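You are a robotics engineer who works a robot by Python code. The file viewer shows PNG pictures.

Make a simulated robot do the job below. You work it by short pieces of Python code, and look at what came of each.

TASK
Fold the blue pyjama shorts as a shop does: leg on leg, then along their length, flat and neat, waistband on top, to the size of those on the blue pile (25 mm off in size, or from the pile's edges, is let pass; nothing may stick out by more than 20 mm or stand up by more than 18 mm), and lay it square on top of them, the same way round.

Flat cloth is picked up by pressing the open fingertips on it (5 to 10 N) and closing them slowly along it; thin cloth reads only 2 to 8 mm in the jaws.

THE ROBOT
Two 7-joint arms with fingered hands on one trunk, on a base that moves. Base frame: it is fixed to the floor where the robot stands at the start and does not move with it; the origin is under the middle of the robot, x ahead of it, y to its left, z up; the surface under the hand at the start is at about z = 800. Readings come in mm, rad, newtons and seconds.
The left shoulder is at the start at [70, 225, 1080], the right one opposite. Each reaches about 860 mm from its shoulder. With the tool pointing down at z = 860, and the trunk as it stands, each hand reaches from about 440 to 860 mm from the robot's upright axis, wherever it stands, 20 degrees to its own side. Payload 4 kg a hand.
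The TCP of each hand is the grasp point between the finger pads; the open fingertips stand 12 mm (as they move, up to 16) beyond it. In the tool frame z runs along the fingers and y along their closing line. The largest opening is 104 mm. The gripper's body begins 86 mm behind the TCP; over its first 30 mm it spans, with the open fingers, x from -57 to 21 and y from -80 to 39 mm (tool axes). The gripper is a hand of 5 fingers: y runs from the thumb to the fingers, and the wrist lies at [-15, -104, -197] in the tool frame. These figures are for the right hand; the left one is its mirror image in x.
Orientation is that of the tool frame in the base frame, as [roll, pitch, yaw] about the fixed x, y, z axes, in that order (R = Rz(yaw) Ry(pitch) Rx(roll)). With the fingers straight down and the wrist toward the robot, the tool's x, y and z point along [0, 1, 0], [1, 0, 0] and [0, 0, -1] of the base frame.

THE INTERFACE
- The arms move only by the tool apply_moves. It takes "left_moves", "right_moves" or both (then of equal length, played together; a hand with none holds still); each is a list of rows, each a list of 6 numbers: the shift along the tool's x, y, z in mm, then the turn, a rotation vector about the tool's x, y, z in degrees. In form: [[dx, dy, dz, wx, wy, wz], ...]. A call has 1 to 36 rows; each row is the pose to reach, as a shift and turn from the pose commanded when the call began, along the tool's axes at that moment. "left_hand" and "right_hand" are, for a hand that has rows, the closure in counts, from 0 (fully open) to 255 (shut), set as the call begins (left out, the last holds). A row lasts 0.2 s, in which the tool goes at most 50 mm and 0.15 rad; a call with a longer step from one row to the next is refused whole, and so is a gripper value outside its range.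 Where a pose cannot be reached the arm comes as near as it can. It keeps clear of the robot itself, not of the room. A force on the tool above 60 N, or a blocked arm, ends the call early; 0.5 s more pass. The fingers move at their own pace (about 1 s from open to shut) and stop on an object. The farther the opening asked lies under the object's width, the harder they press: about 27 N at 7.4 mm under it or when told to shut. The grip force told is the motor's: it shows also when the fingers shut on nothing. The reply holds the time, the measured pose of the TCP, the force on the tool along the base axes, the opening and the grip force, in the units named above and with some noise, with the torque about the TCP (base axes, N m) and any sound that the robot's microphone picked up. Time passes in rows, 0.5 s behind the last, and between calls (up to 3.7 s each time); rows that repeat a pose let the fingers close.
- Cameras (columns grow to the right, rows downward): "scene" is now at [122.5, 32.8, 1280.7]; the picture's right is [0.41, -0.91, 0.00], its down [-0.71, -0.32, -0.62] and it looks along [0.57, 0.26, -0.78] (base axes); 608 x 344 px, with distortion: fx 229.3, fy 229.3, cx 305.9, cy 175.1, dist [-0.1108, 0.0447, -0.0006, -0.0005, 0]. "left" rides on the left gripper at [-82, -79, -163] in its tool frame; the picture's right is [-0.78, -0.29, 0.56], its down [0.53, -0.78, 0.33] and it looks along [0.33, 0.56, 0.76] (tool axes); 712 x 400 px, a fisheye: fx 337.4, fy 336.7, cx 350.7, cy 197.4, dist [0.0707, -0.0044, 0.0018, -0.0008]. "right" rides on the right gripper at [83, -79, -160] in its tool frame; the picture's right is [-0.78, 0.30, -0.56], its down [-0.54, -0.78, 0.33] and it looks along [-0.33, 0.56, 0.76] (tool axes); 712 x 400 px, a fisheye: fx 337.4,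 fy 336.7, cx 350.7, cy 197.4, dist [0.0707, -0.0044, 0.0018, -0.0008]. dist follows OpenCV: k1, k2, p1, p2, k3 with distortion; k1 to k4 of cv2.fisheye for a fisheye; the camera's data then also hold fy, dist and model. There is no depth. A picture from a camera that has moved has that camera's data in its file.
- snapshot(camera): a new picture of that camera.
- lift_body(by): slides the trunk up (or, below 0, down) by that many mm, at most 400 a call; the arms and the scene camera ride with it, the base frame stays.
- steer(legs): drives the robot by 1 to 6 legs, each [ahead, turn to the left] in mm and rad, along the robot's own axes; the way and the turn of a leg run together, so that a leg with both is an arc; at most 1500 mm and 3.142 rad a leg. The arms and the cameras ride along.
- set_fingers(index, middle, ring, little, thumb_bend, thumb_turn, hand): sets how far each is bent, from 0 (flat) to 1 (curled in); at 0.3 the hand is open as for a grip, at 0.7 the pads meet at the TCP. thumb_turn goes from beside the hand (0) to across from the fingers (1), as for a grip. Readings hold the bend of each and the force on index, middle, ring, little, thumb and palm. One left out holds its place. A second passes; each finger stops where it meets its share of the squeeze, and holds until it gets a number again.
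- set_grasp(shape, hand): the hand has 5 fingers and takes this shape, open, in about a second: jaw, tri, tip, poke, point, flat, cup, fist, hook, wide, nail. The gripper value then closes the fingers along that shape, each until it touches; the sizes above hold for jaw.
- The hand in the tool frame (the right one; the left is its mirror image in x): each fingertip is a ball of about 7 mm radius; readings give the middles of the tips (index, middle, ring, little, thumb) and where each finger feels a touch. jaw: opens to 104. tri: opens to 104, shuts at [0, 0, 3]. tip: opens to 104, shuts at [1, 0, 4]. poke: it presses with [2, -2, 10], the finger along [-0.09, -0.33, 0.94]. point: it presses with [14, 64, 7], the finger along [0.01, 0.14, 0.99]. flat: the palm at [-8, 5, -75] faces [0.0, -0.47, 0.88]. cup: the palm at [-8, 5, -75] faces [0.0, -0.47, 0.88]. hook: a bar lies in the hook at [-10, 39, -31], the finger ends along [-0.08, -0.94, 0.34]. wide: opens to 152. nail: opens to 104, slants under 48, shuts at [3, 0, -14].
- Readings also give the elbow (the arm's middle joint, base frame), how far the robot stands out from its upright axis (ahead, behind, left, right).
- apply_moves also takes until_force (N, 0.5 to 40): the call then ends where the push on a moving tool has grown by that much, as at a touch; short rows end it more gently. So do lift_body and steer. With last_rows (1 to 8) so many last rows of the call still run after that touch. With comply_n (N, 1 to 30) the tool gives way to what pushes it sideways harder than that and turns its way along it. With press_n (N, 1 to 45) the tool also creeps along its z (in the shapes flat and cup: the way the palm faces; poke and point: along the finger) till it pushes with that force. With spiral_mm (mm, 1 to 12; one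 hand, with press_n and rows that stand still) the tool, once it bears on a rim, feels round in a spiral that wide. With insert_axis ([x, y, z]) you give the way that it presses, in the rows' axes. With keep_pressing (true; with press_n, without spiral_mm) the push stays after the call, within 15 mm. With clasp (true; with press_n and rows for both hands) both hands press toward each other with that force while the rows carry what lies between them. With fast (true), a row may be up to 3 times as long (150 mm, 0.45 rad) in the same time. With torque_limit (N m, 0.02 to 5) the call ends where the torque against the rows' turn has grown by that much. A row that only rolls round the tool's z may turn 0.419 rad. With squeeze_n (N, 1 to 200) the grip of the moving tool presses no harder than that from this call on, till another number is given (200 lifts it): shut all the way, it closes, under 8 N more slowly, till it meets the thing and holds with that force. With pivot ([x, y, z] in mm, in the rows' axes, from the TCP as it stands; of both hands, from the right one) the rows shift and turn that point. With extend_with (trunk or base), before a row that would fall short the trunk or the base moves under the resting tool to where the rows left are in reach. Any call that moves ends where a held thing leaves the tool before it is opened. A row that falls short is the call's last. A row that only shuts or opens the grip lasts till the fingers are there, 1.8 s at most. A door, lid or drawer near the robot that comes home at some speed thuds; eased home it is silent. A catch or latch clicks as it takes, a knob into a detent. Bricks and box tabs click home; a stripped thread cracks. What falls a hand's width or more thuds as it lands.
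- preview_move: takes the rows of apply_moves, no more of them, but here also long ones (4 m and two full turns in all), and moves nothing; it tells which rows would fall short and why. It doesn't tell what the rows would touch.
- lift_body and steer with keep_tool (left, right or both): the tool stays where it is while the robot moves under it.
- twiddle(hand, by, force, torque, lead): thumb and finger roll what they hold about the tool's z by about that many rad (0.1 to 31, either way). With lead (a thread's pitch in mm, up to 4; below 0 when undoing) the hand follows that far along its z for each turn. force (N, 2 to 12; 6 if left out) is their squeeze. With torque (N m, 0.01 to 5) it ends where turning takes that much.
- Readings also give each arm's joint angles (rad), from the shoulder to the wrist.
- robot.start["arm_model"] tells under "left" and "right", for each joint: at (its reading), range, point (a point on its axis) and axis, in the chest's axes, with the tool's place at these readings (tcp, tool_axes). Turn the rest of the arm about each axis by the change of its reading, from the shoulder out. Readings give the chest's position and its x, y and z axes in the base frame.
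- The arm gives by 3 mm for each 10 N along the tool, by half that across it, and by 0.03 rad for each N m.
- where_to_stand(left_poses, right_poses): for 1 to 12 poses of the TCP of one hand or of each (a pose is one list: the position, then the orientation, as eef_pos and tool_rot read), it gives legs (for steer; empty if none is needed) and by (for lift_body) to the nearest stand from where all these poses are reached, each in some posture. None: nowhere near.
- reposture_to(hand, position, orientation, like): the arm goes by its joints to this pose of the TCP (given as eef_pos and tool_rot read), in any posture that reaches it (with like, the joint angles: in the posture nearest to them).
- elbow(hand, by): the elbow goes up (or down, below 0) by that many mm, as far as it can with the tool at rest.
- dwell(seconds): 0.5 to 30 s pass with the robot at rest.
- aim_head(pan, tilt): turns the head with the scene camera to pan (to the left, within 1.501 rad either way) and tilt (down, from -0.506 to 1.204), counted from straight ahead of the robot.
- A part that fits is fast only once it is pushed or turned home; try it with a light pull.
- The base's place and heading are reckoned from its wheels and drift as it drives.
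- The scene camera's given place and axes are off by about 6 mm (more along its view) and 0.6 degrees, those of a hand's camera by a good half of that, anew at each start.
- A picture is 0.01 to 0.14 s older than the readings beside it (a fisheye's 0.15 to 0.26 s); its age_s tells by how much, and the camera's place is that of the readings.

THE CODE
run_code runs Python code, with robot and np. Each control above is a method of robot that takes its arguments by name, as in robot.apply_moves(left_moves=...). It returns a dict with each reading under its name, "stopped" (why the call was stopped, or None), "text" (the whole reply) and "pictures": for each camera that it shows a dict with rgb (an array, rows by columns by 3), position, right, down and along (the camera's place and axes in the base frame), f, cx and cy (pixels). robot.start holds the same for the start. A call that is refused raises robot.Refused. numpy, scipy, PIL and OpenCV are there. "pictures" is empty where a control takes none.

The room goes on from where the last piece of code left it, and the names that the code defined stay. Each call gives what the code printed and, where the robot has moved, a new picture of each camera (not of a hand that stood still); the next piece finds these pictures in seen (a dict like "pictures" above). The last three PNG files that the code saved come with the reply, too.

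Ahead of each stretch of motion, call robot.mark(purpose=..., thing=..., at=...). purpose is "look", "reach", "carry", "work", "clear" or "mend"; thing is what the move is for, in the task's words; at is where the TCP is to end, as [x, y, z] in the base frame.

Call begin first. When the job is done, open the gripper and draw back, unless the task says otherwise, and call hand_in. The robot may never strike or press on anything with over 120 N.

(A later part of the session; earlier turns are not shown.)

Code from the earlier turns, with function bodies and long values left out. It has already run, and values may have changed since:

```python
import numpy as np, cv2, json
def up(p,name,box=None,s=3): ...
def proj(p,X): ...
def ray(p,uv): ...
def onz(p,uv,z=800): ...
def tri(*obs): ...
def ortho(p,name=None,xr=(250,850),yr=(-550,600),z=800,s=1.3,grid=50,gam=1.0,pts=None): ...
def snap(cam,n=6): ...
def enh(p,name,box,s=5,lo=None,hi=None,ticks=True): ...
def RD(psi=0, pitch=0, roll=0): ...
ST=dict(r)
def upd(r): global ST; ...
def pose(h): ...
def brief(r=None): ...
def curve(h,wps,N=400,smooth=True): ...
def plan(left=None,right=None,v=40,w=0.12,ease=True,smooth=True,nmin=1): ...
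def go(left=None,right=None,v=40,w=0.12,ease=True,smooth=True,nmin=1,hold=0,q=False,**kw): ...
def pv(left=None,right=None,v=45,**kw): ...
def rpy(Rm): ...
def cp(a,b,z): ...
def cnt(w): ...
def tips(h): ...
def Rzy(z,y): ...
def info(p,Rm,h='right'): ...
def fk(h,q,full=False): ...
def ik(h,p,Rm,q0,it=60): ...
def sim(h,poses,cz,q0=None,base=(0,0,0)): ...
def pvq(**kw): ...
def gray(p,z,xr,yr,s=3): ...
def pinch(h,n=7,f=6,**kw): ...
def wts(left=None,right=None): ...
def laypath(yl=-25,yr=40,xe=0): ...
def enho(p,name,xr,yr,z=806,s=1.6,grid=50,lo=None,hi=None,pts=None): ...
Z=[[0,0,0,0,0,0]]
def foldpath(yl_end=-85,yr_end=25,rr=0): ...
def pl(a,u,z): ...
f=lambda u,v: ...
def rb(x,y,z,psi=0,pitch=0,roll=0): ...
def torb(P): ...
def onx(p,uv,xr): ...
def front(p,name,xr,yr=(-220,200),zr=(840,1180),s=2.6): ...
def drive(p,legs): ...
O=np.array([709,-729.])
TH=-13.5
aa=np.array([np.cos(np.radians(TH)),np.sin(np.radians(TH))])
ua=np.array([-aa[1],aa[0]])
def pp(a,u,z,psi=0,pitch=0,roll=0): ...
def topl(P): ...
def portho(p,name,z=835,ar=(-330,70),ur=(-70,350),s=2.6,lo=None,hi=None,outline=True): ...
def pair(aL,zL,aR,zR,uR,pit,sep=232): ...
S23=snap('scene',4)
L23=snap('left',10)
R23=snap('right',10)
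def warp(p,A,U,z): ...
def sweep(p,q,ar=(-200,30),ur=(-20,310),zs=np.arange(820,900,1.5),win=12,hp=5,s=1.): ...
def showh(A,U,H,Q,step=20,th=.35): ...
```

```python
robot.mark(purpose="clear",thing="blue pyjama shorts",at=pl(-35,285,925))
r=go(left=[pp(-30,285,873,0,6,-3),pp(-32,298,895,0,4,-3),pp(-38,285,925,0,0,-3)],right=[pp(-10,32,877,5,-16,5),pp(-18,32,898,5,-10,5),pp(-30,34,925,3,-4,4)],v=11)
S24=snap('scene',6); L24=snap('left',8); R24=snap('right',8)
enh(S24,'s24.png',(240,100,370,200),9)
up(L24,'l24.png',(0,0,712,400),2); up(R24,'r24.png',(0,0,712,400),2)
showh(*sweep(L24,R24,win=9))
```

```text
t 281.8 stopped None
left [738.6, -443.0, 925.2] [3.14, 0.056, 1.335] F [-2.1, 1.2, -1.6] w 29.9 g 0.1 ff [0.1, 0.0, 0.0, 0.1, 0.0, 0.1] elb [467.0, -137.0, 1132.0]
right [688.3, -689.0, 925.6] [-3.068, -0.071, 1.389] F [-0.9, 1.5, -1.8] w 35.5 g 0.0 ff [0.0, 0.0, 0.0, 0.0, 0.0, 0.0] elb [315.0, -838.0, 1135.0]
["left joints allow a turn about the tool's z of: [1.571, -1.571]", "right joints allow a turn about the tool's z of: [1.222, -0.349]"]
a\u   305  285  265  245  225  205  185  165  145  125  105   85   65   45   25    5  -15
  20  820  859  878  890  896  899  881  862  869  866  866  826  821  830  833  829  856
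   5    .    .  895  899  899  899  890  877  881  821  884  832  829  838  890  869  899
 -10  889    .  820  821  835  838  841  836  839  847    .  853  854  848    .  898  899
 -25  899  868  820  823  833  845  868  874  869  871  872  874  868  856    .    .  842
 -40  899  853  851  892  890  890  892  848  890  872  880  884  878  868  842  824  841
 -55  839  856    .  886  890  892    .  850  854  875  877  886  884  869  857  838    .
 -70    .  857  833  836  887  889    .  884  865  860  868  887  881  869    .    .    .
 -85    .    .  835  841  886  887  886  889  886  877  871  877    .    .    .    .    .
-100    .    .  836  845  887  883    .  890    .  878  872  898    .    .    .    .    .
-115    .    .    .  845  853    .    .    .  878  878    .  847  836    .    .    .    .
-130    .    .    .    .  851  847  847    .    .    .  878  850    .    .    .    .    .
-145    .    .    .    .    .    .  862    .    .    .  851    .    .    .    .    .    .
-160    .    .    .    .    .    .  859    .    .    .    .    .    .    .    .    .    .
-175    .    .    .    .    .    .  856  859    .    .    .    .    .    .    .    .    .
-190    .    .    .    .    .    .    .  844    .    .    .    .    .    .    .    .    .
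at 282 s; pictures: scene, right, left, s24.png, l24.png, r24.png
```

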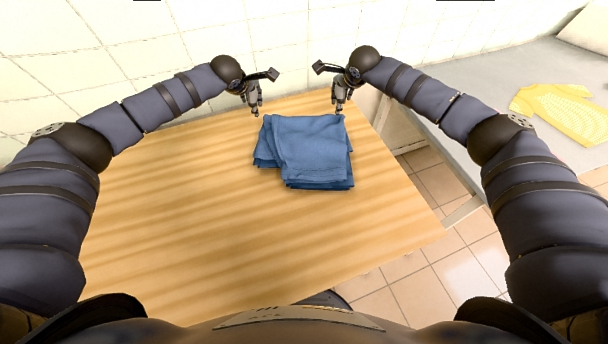

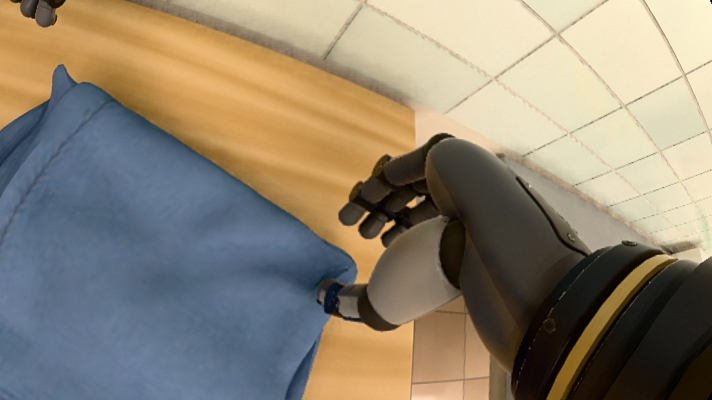

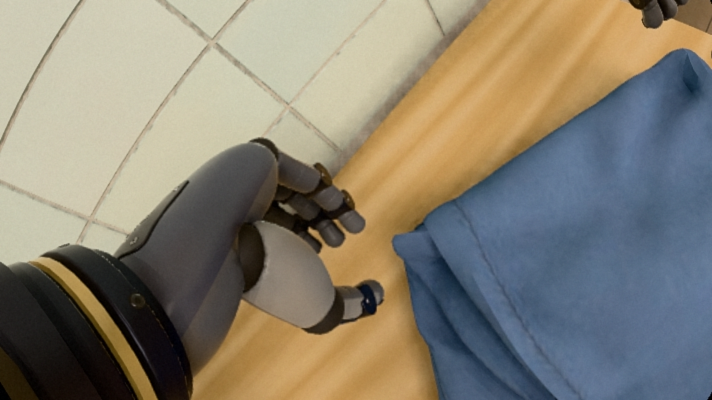

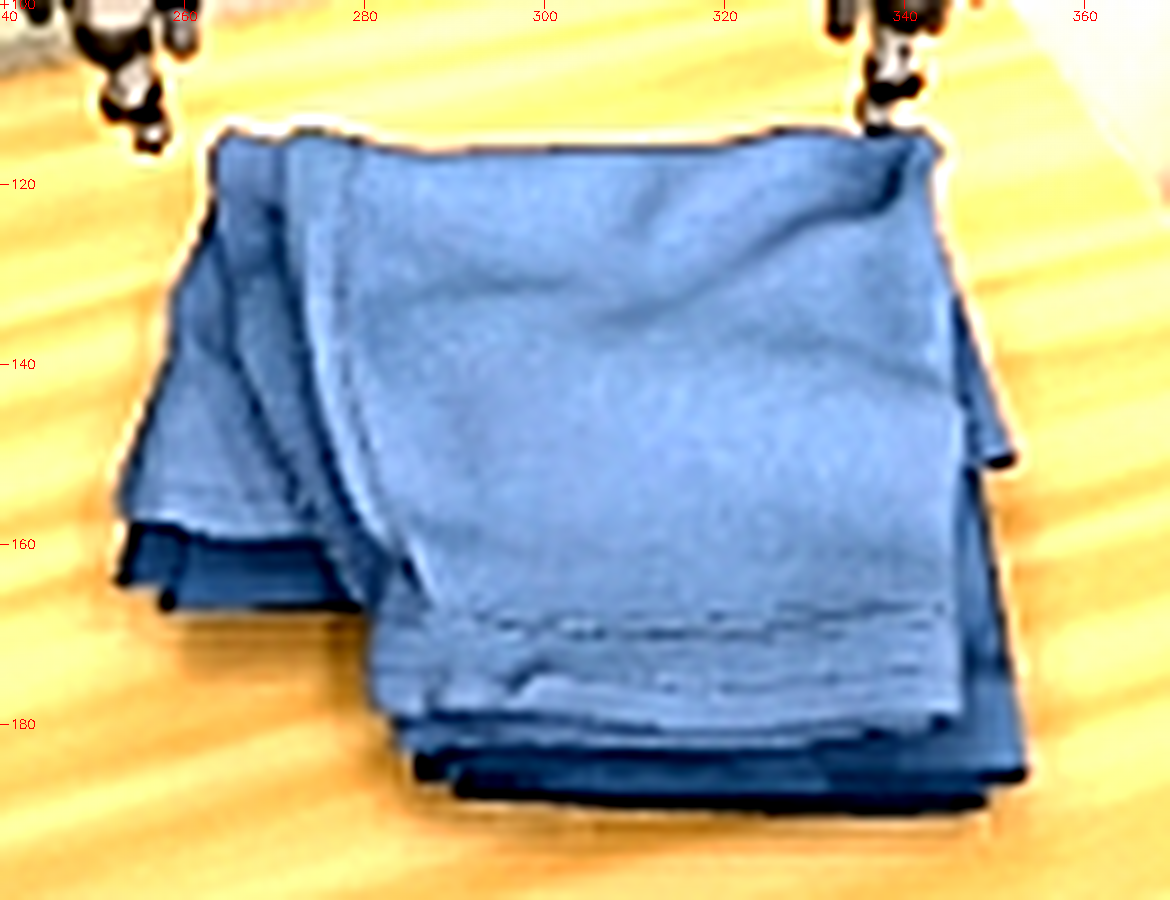

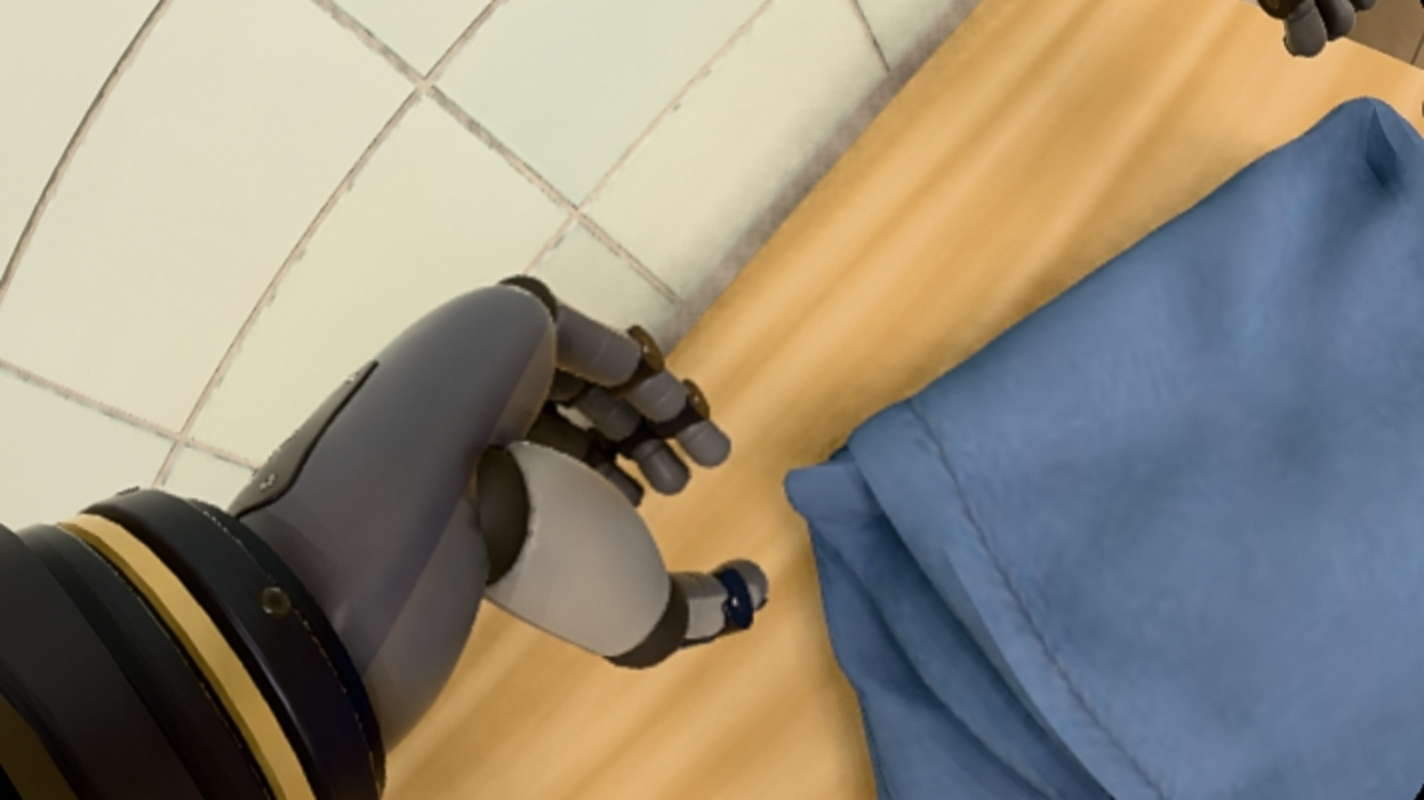

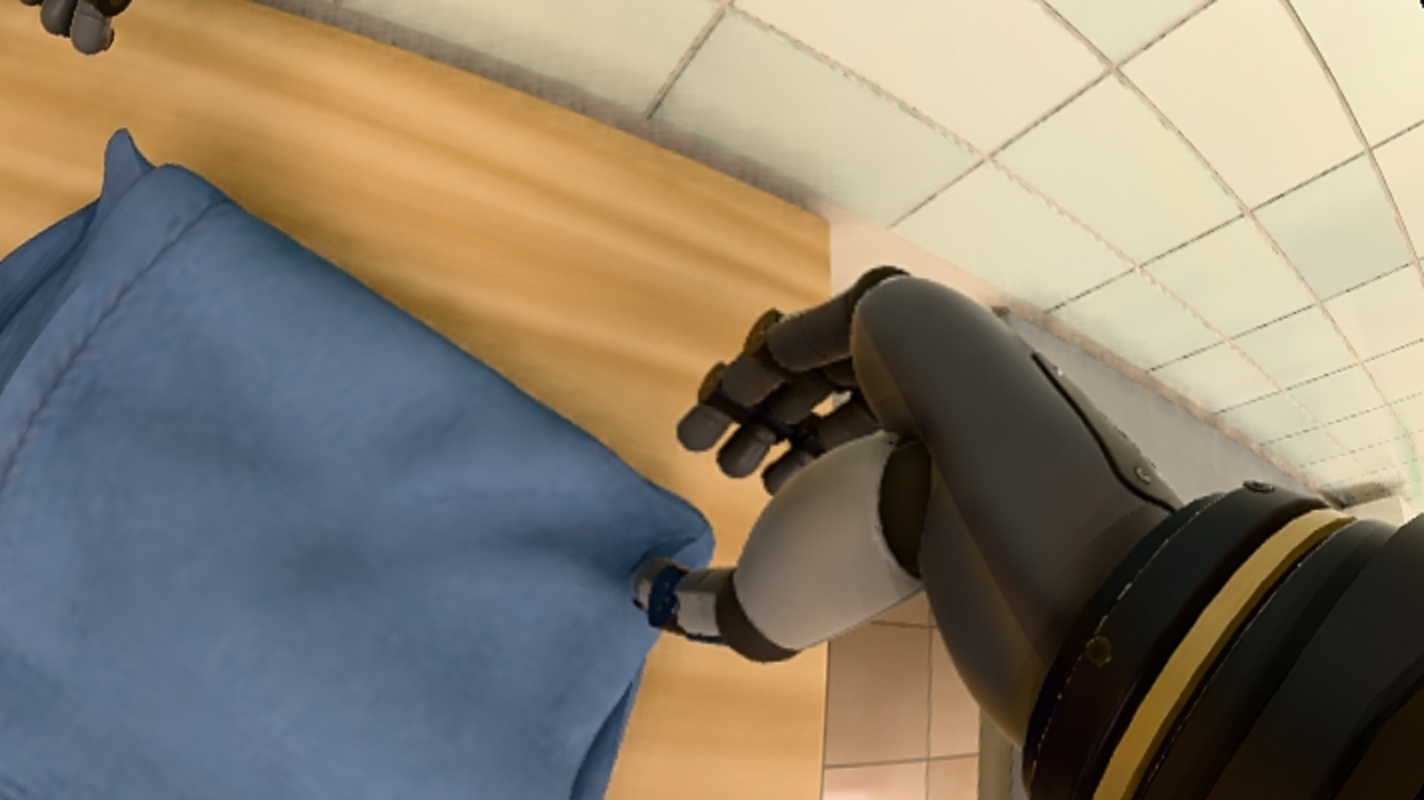

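```python
robot.mark(purpose="work",thing="blue pyjama shorts",at=pl(-100,228,870))
r=upd(robot.set_grasp(shape='flat',hand='left')); r=upd(robot.set_grasp(shape='flat',hand='right')); brief(r)
print(ST['left_fingertips'],ST['right_fingertips'])
n=np.array([0,-.47,.883])
for h in('left','right'): print(h,(np.array(ST[h+'_fingertips'])-[0,5,-75])@n)
_=portho(S24,'s24o.png',z=850,ar=(-350,70))
print('tip of low loop',[topl(x) if i==0 else x for i,x in enumerate(tri((L24,(394,238)),(R24,(61,65)),(S24,(265,115))))])
print('seam',[topl(x) if i==0 else x for i,x in enumerate(tri((L24,(456,200)),(R24,(108,102))))])
```

```text
t 283.6 stopped None
left [738.5, -442.8, 925.2] [3.14, 0.056, 1.335] F [-1.3, 1.3, 0.5] w 0.0 g 0.1 ff [0.0, 0.1, 0.0, 0.0, 0.1, 0.1] elb [467.0, -137.0, 1132.0]
right [688.0, -689.3, 925.4] [-3.066, -0.073, 1.389] F [0.8, 2.2, -1.8] w 95.9 g 0.1 ff [0.0, 0.0, 0.0, 0.0, 0.1, 0.1] elb [315.0, -838.0, 1135.0]
[[-11.7, 93.2, -21.2], [9.7, 105.9, -20.3], [33.5, 97.6, -23.5], [54.5, 74.6, -37.0], [-42.4, 55.5, -47.2]] [[11.0, 92.5, -20.5], [-9.6, 100.4, -12.5], [-31.5, 90.8, -16.0], [-53.6, 72.9, -31.5], [44.7, 53.2, -47.7]]
left [6.0514 0.8771 1.9525 0.842  0.8124]
right [ 6.9985 10.3495 11.771   6.4975  1.4519]
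tip of low loop [array([-15., 270., 878.]), [1.4, 3.7, 2.5]]
seam [array([-18., 217., 888.]), [1.2, 1.2]]
at 284 s; pictures: scene, right, left, s24o.png
```

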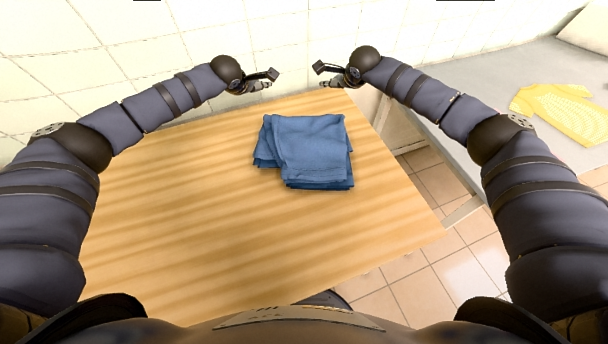

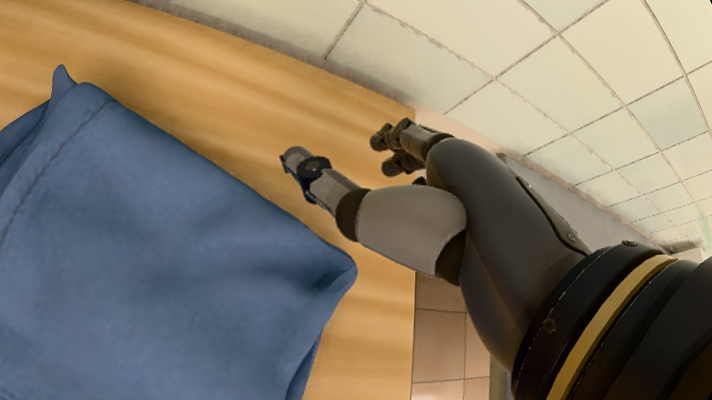

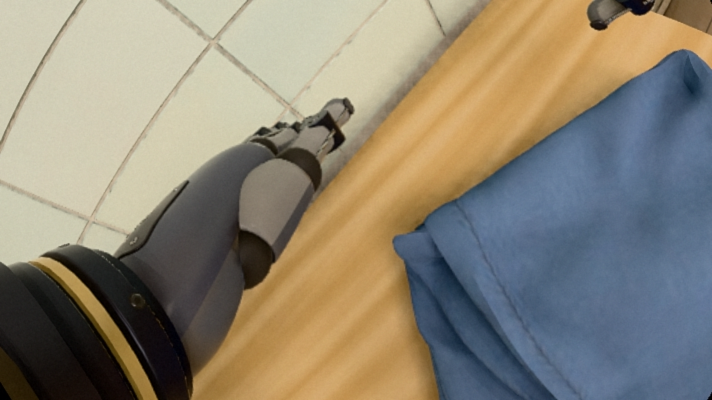

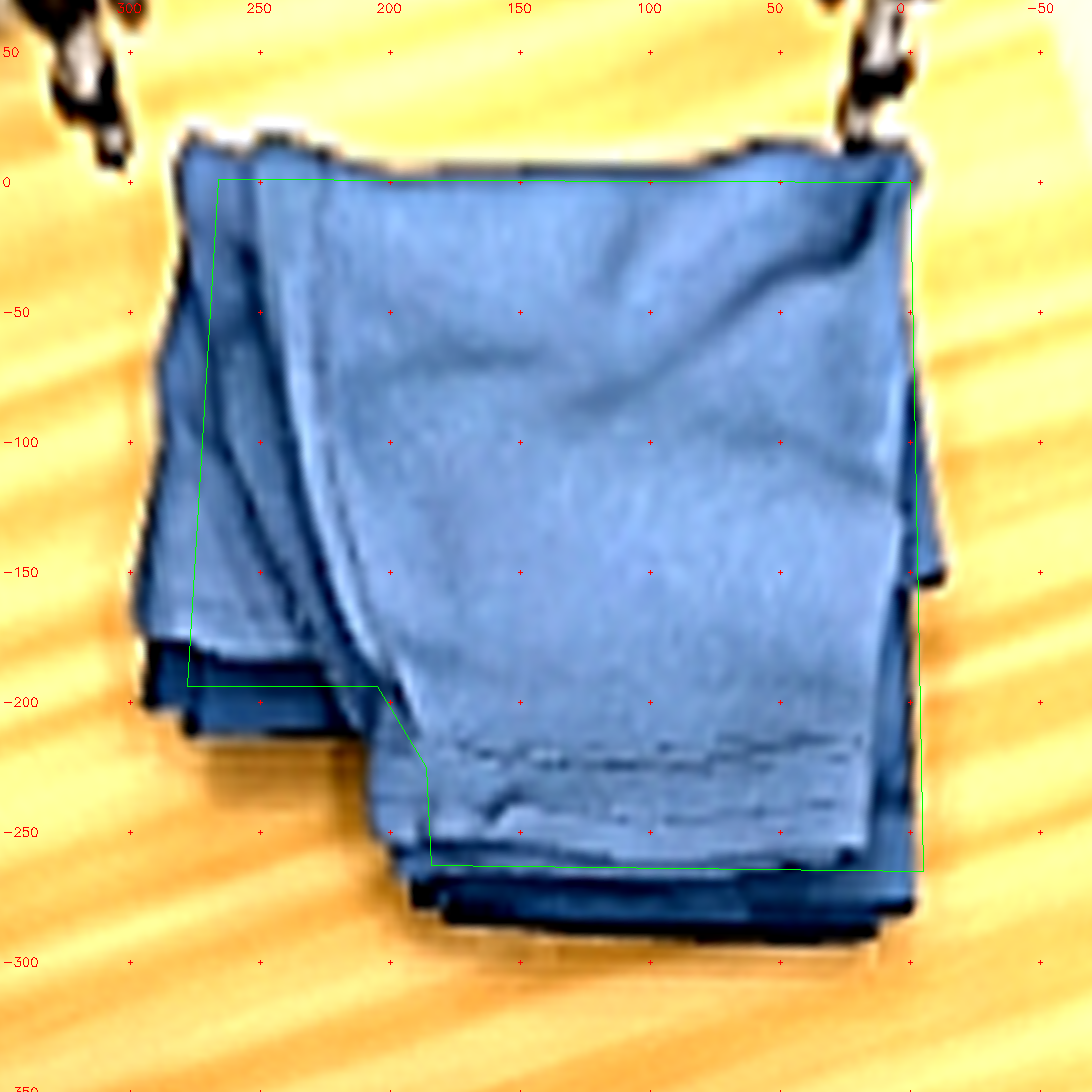

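```python
def fp(h,a,u,z,psi=0,pitch=24,roll=0):
    Rm=RD(TH+psi,pitch,roll); c=np.array([12 if h=='left' else -12,70,-40.])
    return ((np.array(pl(a,u,z))-Rm@c).tolist(),Rm)
def Cpos(h):
    p,Rm=pose(h); return topl(p+Rm@np.array([12 if h=='left' else -12,70,-40.]))
def parts(h,w):
    p,Rm=np.array(w[0]),w[1]; s=1 if h=='right' else -1
    print(h,'cam',topl(p+Rm@[82*s,-79,-162]),'wrist',topl(p+Rm@[-15*s,-104,-197]),'tips',topl(p+np.array(ST['left_fingertips'])*[-s,1,1]@Rm.T).tolist())
print(Cpos('left'),Cpos('right'))
Lw=[fp('left',-22,236,915,-15),fp('left',-22,236,853,-15)]; Rw=[fp('right',-22,42,915,15),fp('right',-22,42,853,15)]
parts('left',Lw[1]); parts('right',Rw[1])
pvq(left=Lw,right=Rw,v=30)
b=(ST['robot x, y, heading'][0],ST['robot x, y, heading'][1],np.degrees(ST['robot x, y, heading'][2]))
_=sim('left',Lw,ST['chest position'][2],None,b); _=sim('right',Rw,ST['chest position'][2],None,b); print(ST['right_joint angles'],ST['chest position'])
```

```text
[ 32. 299. 965.] [ 44.  23. 959.]
left cam [-226.  193.  904.] wrist [-236.  297.  926.] tips [[-0.0, 206.0, 845.0], [17.0, 223.0, 850.0], [14.0, 249.0, 849.0], [-6.0, 276.0, 852.0], [-52.0, 188.0, 854.0]]
right cam [-226.   85.  904.] wrist [-236.  -19.  926.] tips [[-0.0, 72.0, 845.0], [17.0, 55.0, 850.0], [14.0, 29.0, 849.0], [-6.0, 2.0, 852.0], [-52.0, 90.0, 854.0]]
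8 ['right hand would fall short: row 5, 6, 7, 8 (row 5: joint 5 at its end (1 is at the shoulder); short by 15.0 mm and 0.087 rad; another posture of the arm reaches the last pose; with extend_with the robot looks for a place from which the rows are in reach)']
left [ 695. -482.  850.] err 0 0.0 [ 0.92  0.62 -1.37  1.58  0.03 -0.74  1.26]
left [ 695. -482.  788.] err 0 0.0 [ 0.8   0.54 -1.33  1.42 -0.13 -0.62  1.33]
right [ 649. -672.  850.] err 34 0.21 [ 0.71  0.52 -1.04  1.57 -2.84  0.75 -2.23]
right [ 649. -672.  788.] err 33 0.22 [ 0.37  0.2  -0.49  1.41 -2.84  0.61 -2.85]
[1.281, 0.394, -1.346, 1.183, -2.203, 1.098, -2.342] [37.2, -424.1, 1219.5]
at 284 s; pictures: scene
```

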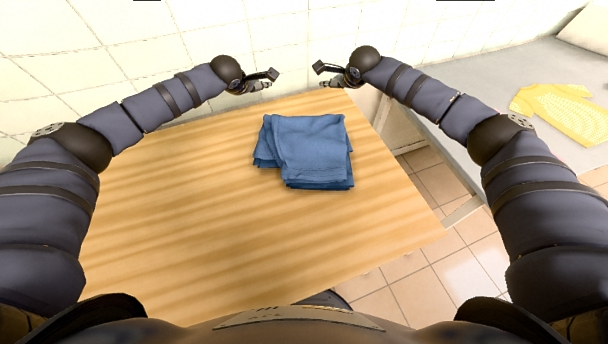

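```python
for psi,pit,roll in ((0,24,0),(0,18,0),(-8,22,0),(5,14,0),(-15,24,0),(0,20,6)):
    Rw=[fp('right',-22,42,915,psi,pit,roll),fp('right',-22,42,850,psi,pit,roll)]
    print(psi,pit,roll); parts('right',Rw[1]); m=plan(left=Lw,right=Rw,v=30); t=robot.preview_move(**m)['text']; print('   ',[l[:150] for l in t.split('\n') if 'fingertips' not in l])
```

```text
0 24 0
right cam [-208.  136.  901.] wrist [-245.   39.  923.] tips [[7.0, 66.0, 842.0], [19.0, 44.0, 847.0], [10.0, 20.0, 846.0], [-17.0, -0.0, 849.0], [-38.0, 96.0, 851.0]]
    ['right hand would fall short: row 6, 7, 8 (row 6: joint 3, 5 at its end (1 is at the shoulder); short by 13.0 mm and 0.017 rad; another posture of the ']
0 18 0
right cam [-201.  136.  920.] wrist [-236.   39.  946.] tips [[6.0, 66.0, 839.0], [18.0, 44.0, 842.0], [9.0, 21.0, 843.0], [-17.0, -0.0, 849.0], [-38.0, 96.0, 852.0]]
    ['every row is in reach']
-8 22 0
right cam [-191.  161.  907.] wrist [-240.   70.  930.] tips [[10.0, 61.0, 841.0], [19.0, 39.0, 845.0], [6.0, 16.0, 845.0], [-23.0, -1.0, 849.0], [-30.0, 98.0, 851.0]]
    ['every row is in reach']
5 14 0
right cam [-204.  120.  932.] wrist [-228.   21.  960.] tips [[3.0, 68.0, 837.0], [17.0, 48.0, 840.0], [11.0, 23.0, 841.0], [-13.0, 0.0, 848.0], [-42.0, 95.0, 853.0]]
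    ['every row is in reach']
-15 24 0
right cam [-177.  181.  901.] wrist [-238.   97.  923.] tips [[12.0, 57.0, 842.0], [18.0, 34.0, 847.0], [3.0, 13.0, 846.0], [-28.0, -0.0, 849.0], [-24.0, 99.0, 851.0]]
    ['every row is in reach']
0 20 6
right cam [-207.  123.  922.] wrist [-239.   23.  937.] tips [[5.0, 68.0, 843.0], [18.0, 46.0, 844.0], [10.0, 22.0, 842.0], [-15.0, 0.0, 845.0], [-40.0, 95.0, 857.0]]
    ['right hand would fall short: row 5, 6, 7, 8 (row 5: joint 5 at its end (1 is at the shoulder); short by 7.0 mm and 0.035 rad; another posture of the a']
at 284 s; pictures: scene
```

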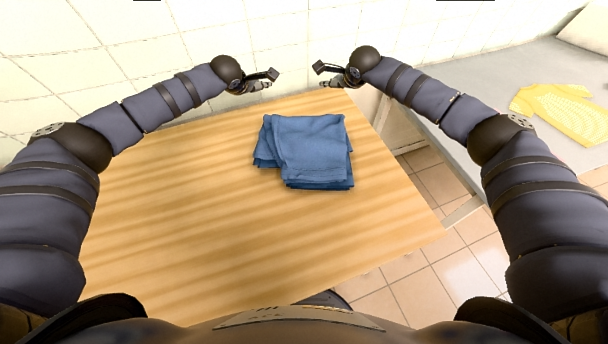

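```python
robot.mark(purpose="work",thing="blue pyjama shorts",at=fp('left',-26,236,852,-22,22)[0])
Lw=[fp('left',-26,236,918,-22,22),fp('left',-26,236,868,-22,22)]; Rw=[fp('right',-30,42,918,0,18),fp('right',-30,42,872,0,18)]
parts('left',Lw[1]); parts('right',Rw[1])
r=go(left=Lw,right=Rw,v=24); print(Cpos('left'),Cpos('right'))
r=upd(robot.apply_moves(left_moves=Z*7,right_moves=Z*7,press_n=10)); brief(r); print(Cpos('left'),Cpos('right')); print(topl(tips('left')),topl(tips('right')))
S25=snap('scene',4); L25=snap('left',2); R25=snap('right',2)
enh(S25,'s25.png',(220,90,390,210),7)
up(L25,'l25.png',(0,0,712,400),2); up(R25,'r25.png',(0,0,712,400),2)
```

```text
left cam [-232.  218.  925.] wrist [-229.  321.  948.] tips [[-8.0, 203.0, 859.0], [11.0, 219.0, 863.0], [12.0, 244.0, 863.0], [-5.0, 273.0, 867.0], [-61.0, 192.0, 869.0]]
right cam [-209.  136.  942.] wrist [-244.   39.  968.] tips [[-2.0, 66.0, 861.0], [10.0, 44.0, 864.0], [1.0, 21.0, 865.0], [-25.0, -0.0, 871.0], [-46.0, 96.0, 874.0]]
t 285.9 stopped None
left [690.9, -474.3, 804.5] [2.761, 0.0, 0.955] F [-1.0, -0.3, 1.4] w 0.0 g 0.0 ff [0.1, 0.1, 0.0, 0.0, 0.0, 0.0] elb [412.0, -107.0, 1040.0]
right [640.5, -657.5, 812.2] [2.827, -0.002, 1.332] F [-0.2, 1.9, -0.9] w 95.9 g 0.1 ff [0.1, 0.0, 0.0, 0.0, 0.1, 0.1] elb [348.0, -801.0, 1193.0]
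["left joints allow a turn about the tool's z of: [2.443, -3.142]", "right joints allow a turn about the tool's z of: [2.094, 0.0]"]
[-26. 236. 868.] [-29.  41. 872.]
t 287.8 stopped None
left [689.0, -473.3, 789.3] [2.752, 0.005, 0.958] F [0.8, -1.3, 6.7] w 0.0 g 0.1 ff [0.1, 0.0, 0.1, 0.0, 0.1, 0.0] elb [404.0, -110.0, 1028.0]
right [636.9, -655.9, 789.9] [2.807, 0.003, 1.336] F [1.9, 3.2, 4.0] w 0.0 g 0.0 ff [0.0, 0.0, 0.0, 0.0, 0.0, 0.0] elb [357.0, -778.0, 1189.0]
["left joints allow a turn about the tool's z of: [2.269, -3.142]", "right joints allow a turn about the tool's z of: [2.094, 0.0]"]
[-29. 237. 853.] [-34.  42. 851.]
[[ -9. 203. 851.]
 [  9. 221. 848.]
 [  8. 245. 847.]
 [ -6. 274. 851.]
 [-62. 195. 855.]] [[ -4.  67. 846.]
 [  6.  45. 844.]
 [ -2.  23. 847.]
 [-27.  -0. 850.]
 [-49.  96. 853.]]
at 288 s; pictures: scene, right, left, s25.png, l25.png, r25.png
```

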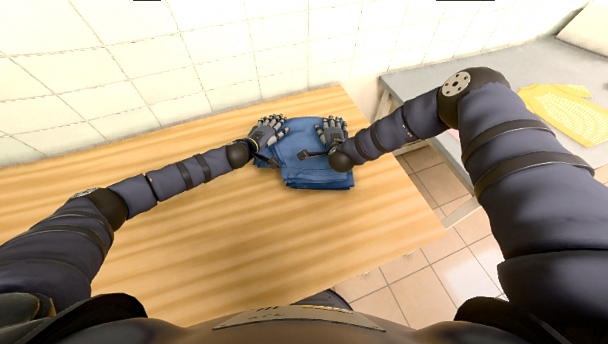

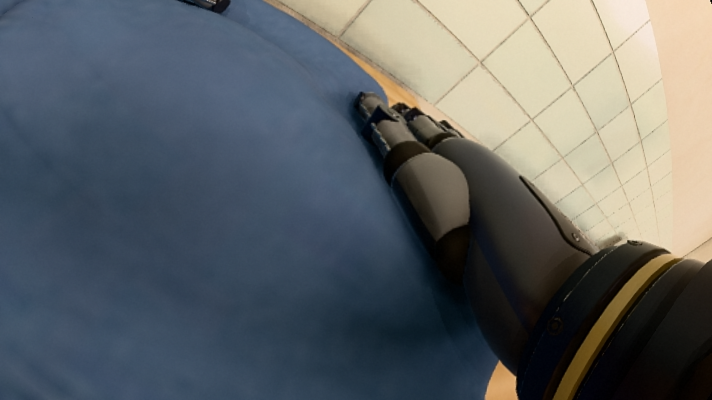

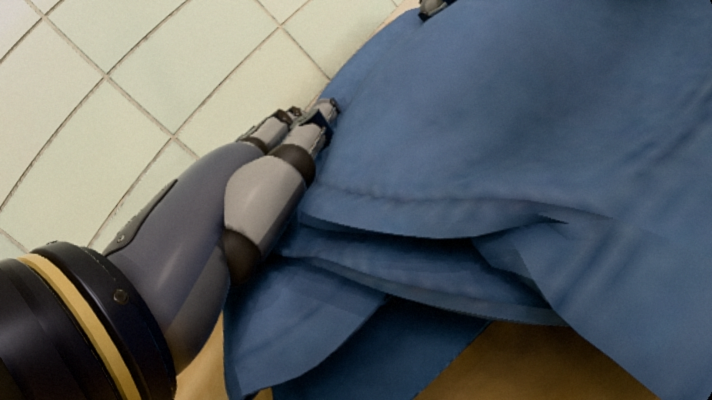

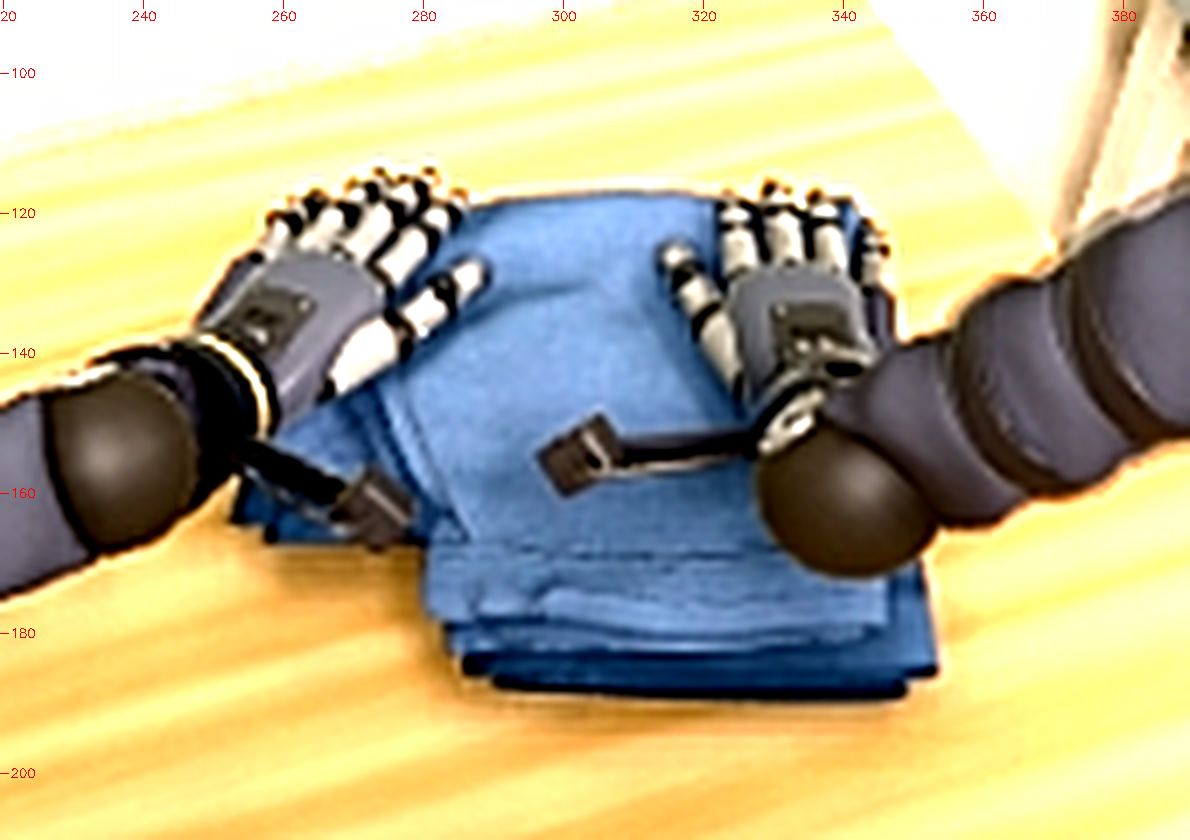

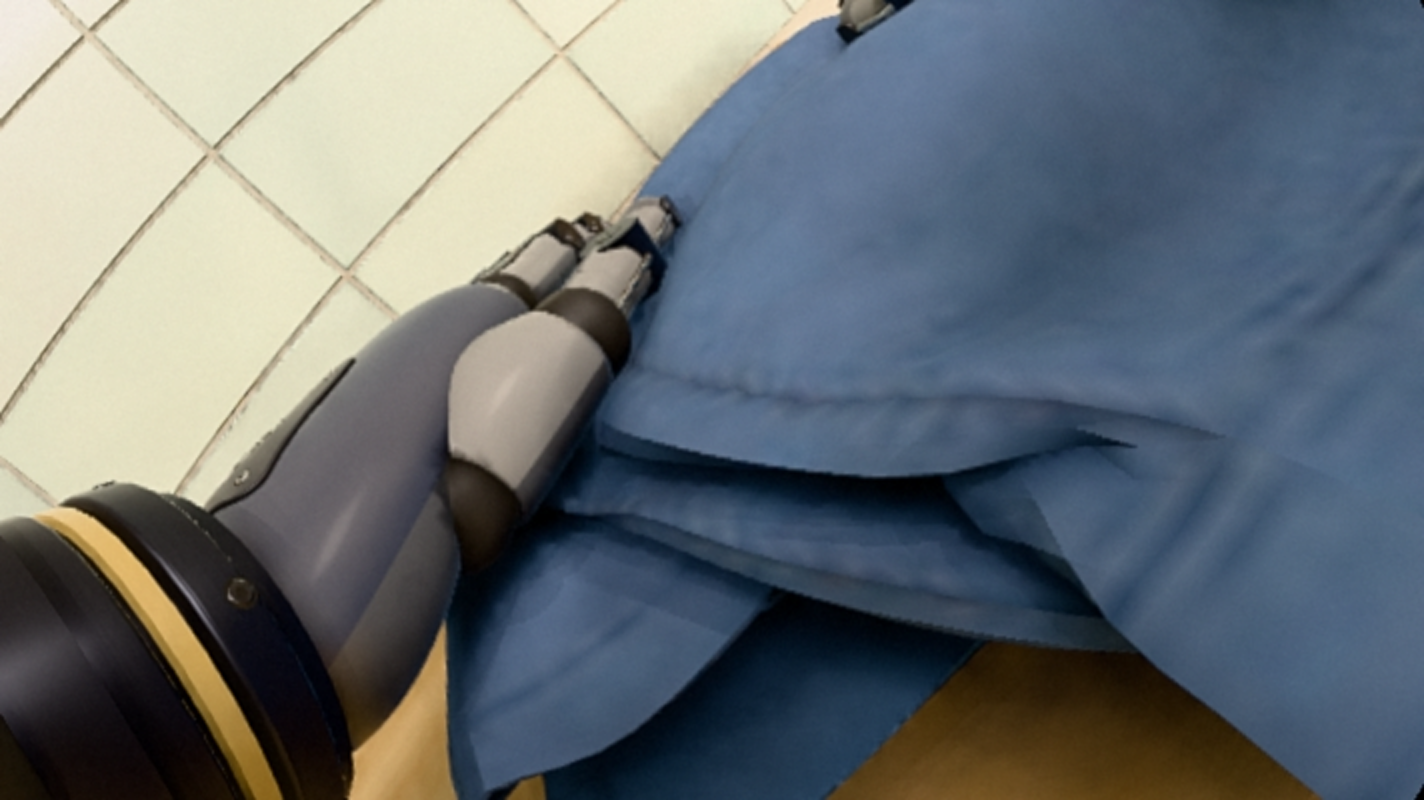

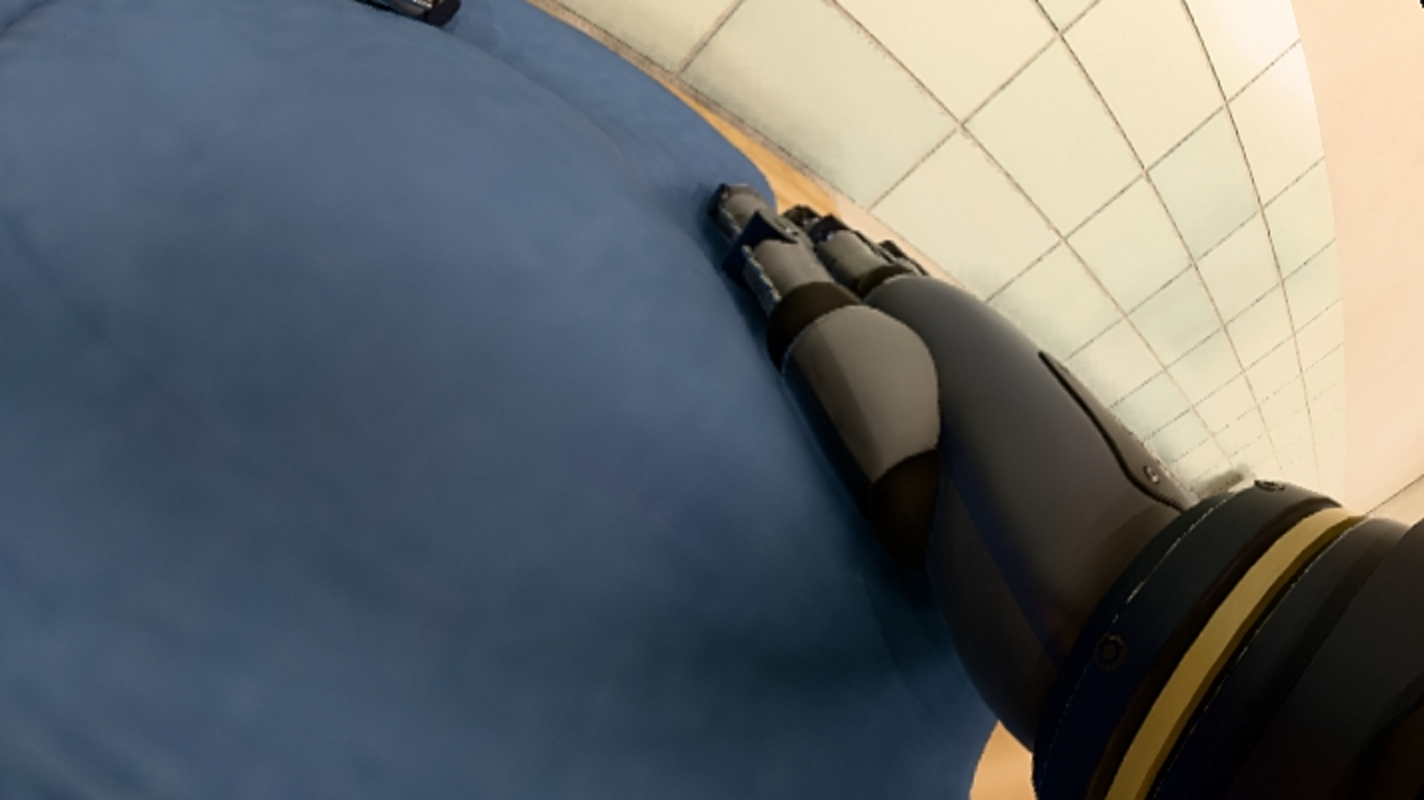

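```python
robot.mark(purpose="work",thing="blue pyjama shorts",at=fp('left',-26,140,905,-22,22)[0])
Lw=[fp('left',-29,237,885,-22,22),fp('left',-28,200,912,-22,22),fp('left',-26,145,912,-22,22)]; Rw=[fp('right',-33,42,885,0,18),fp('right',-33,10,915,0,16),fp('right',-33,-45,920,0,14)]
pvq(left=Lw,right=Rw,v=24)
r=go(left=Lw,right=Rw,v=24); print(Cpos('left'),Cpos('right'))
S26=snap('scene',4); L26=snap('left',4); R26=snap('right',4)
enh(S26,'s26.png',(220,90,390,210),7)
up(L26,'l26.png',(0,0,712,400),2); up(R26,'r26.png',(0,0,712,400),2)
print(topl(L26['position']),topl(R26['position']))
```

```text
7 ['every row is in reach']
t 290.3 stopped None
left [669.1, -562.3, 843.4] [2.765, -0.005, 0.943] F [-0.5, 0.2, -0.3] w 0.0 g 0.1 ff [0.0, 0.1, 0.0, 0.0, 0.1, 0.0] elb [432.0, -165.0, 1044.0]
right [612.9, -739.7, 861.7] [2.911, 0.003, 1.333] F [0.2, 1.8, -0.5] w 0.0 g 0.0 ff [0.1, 0.0, 0.0, 0.1, 0.1, 0.0] elb [284.0, -893.0, 1212.0]
["left joints allow a turn about the tool's z of: [2.269, -2.094]", "right joints allow a turn about the tool's z of: [3.316, -1.047]"]
[-27. 144. 906.] [-32. -45. 917.]
[-235.  122.  962.] [-204.   52.  999.]
at 290 s; pictures: scene, right, left, s26.png, l26.png, r26.png
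```

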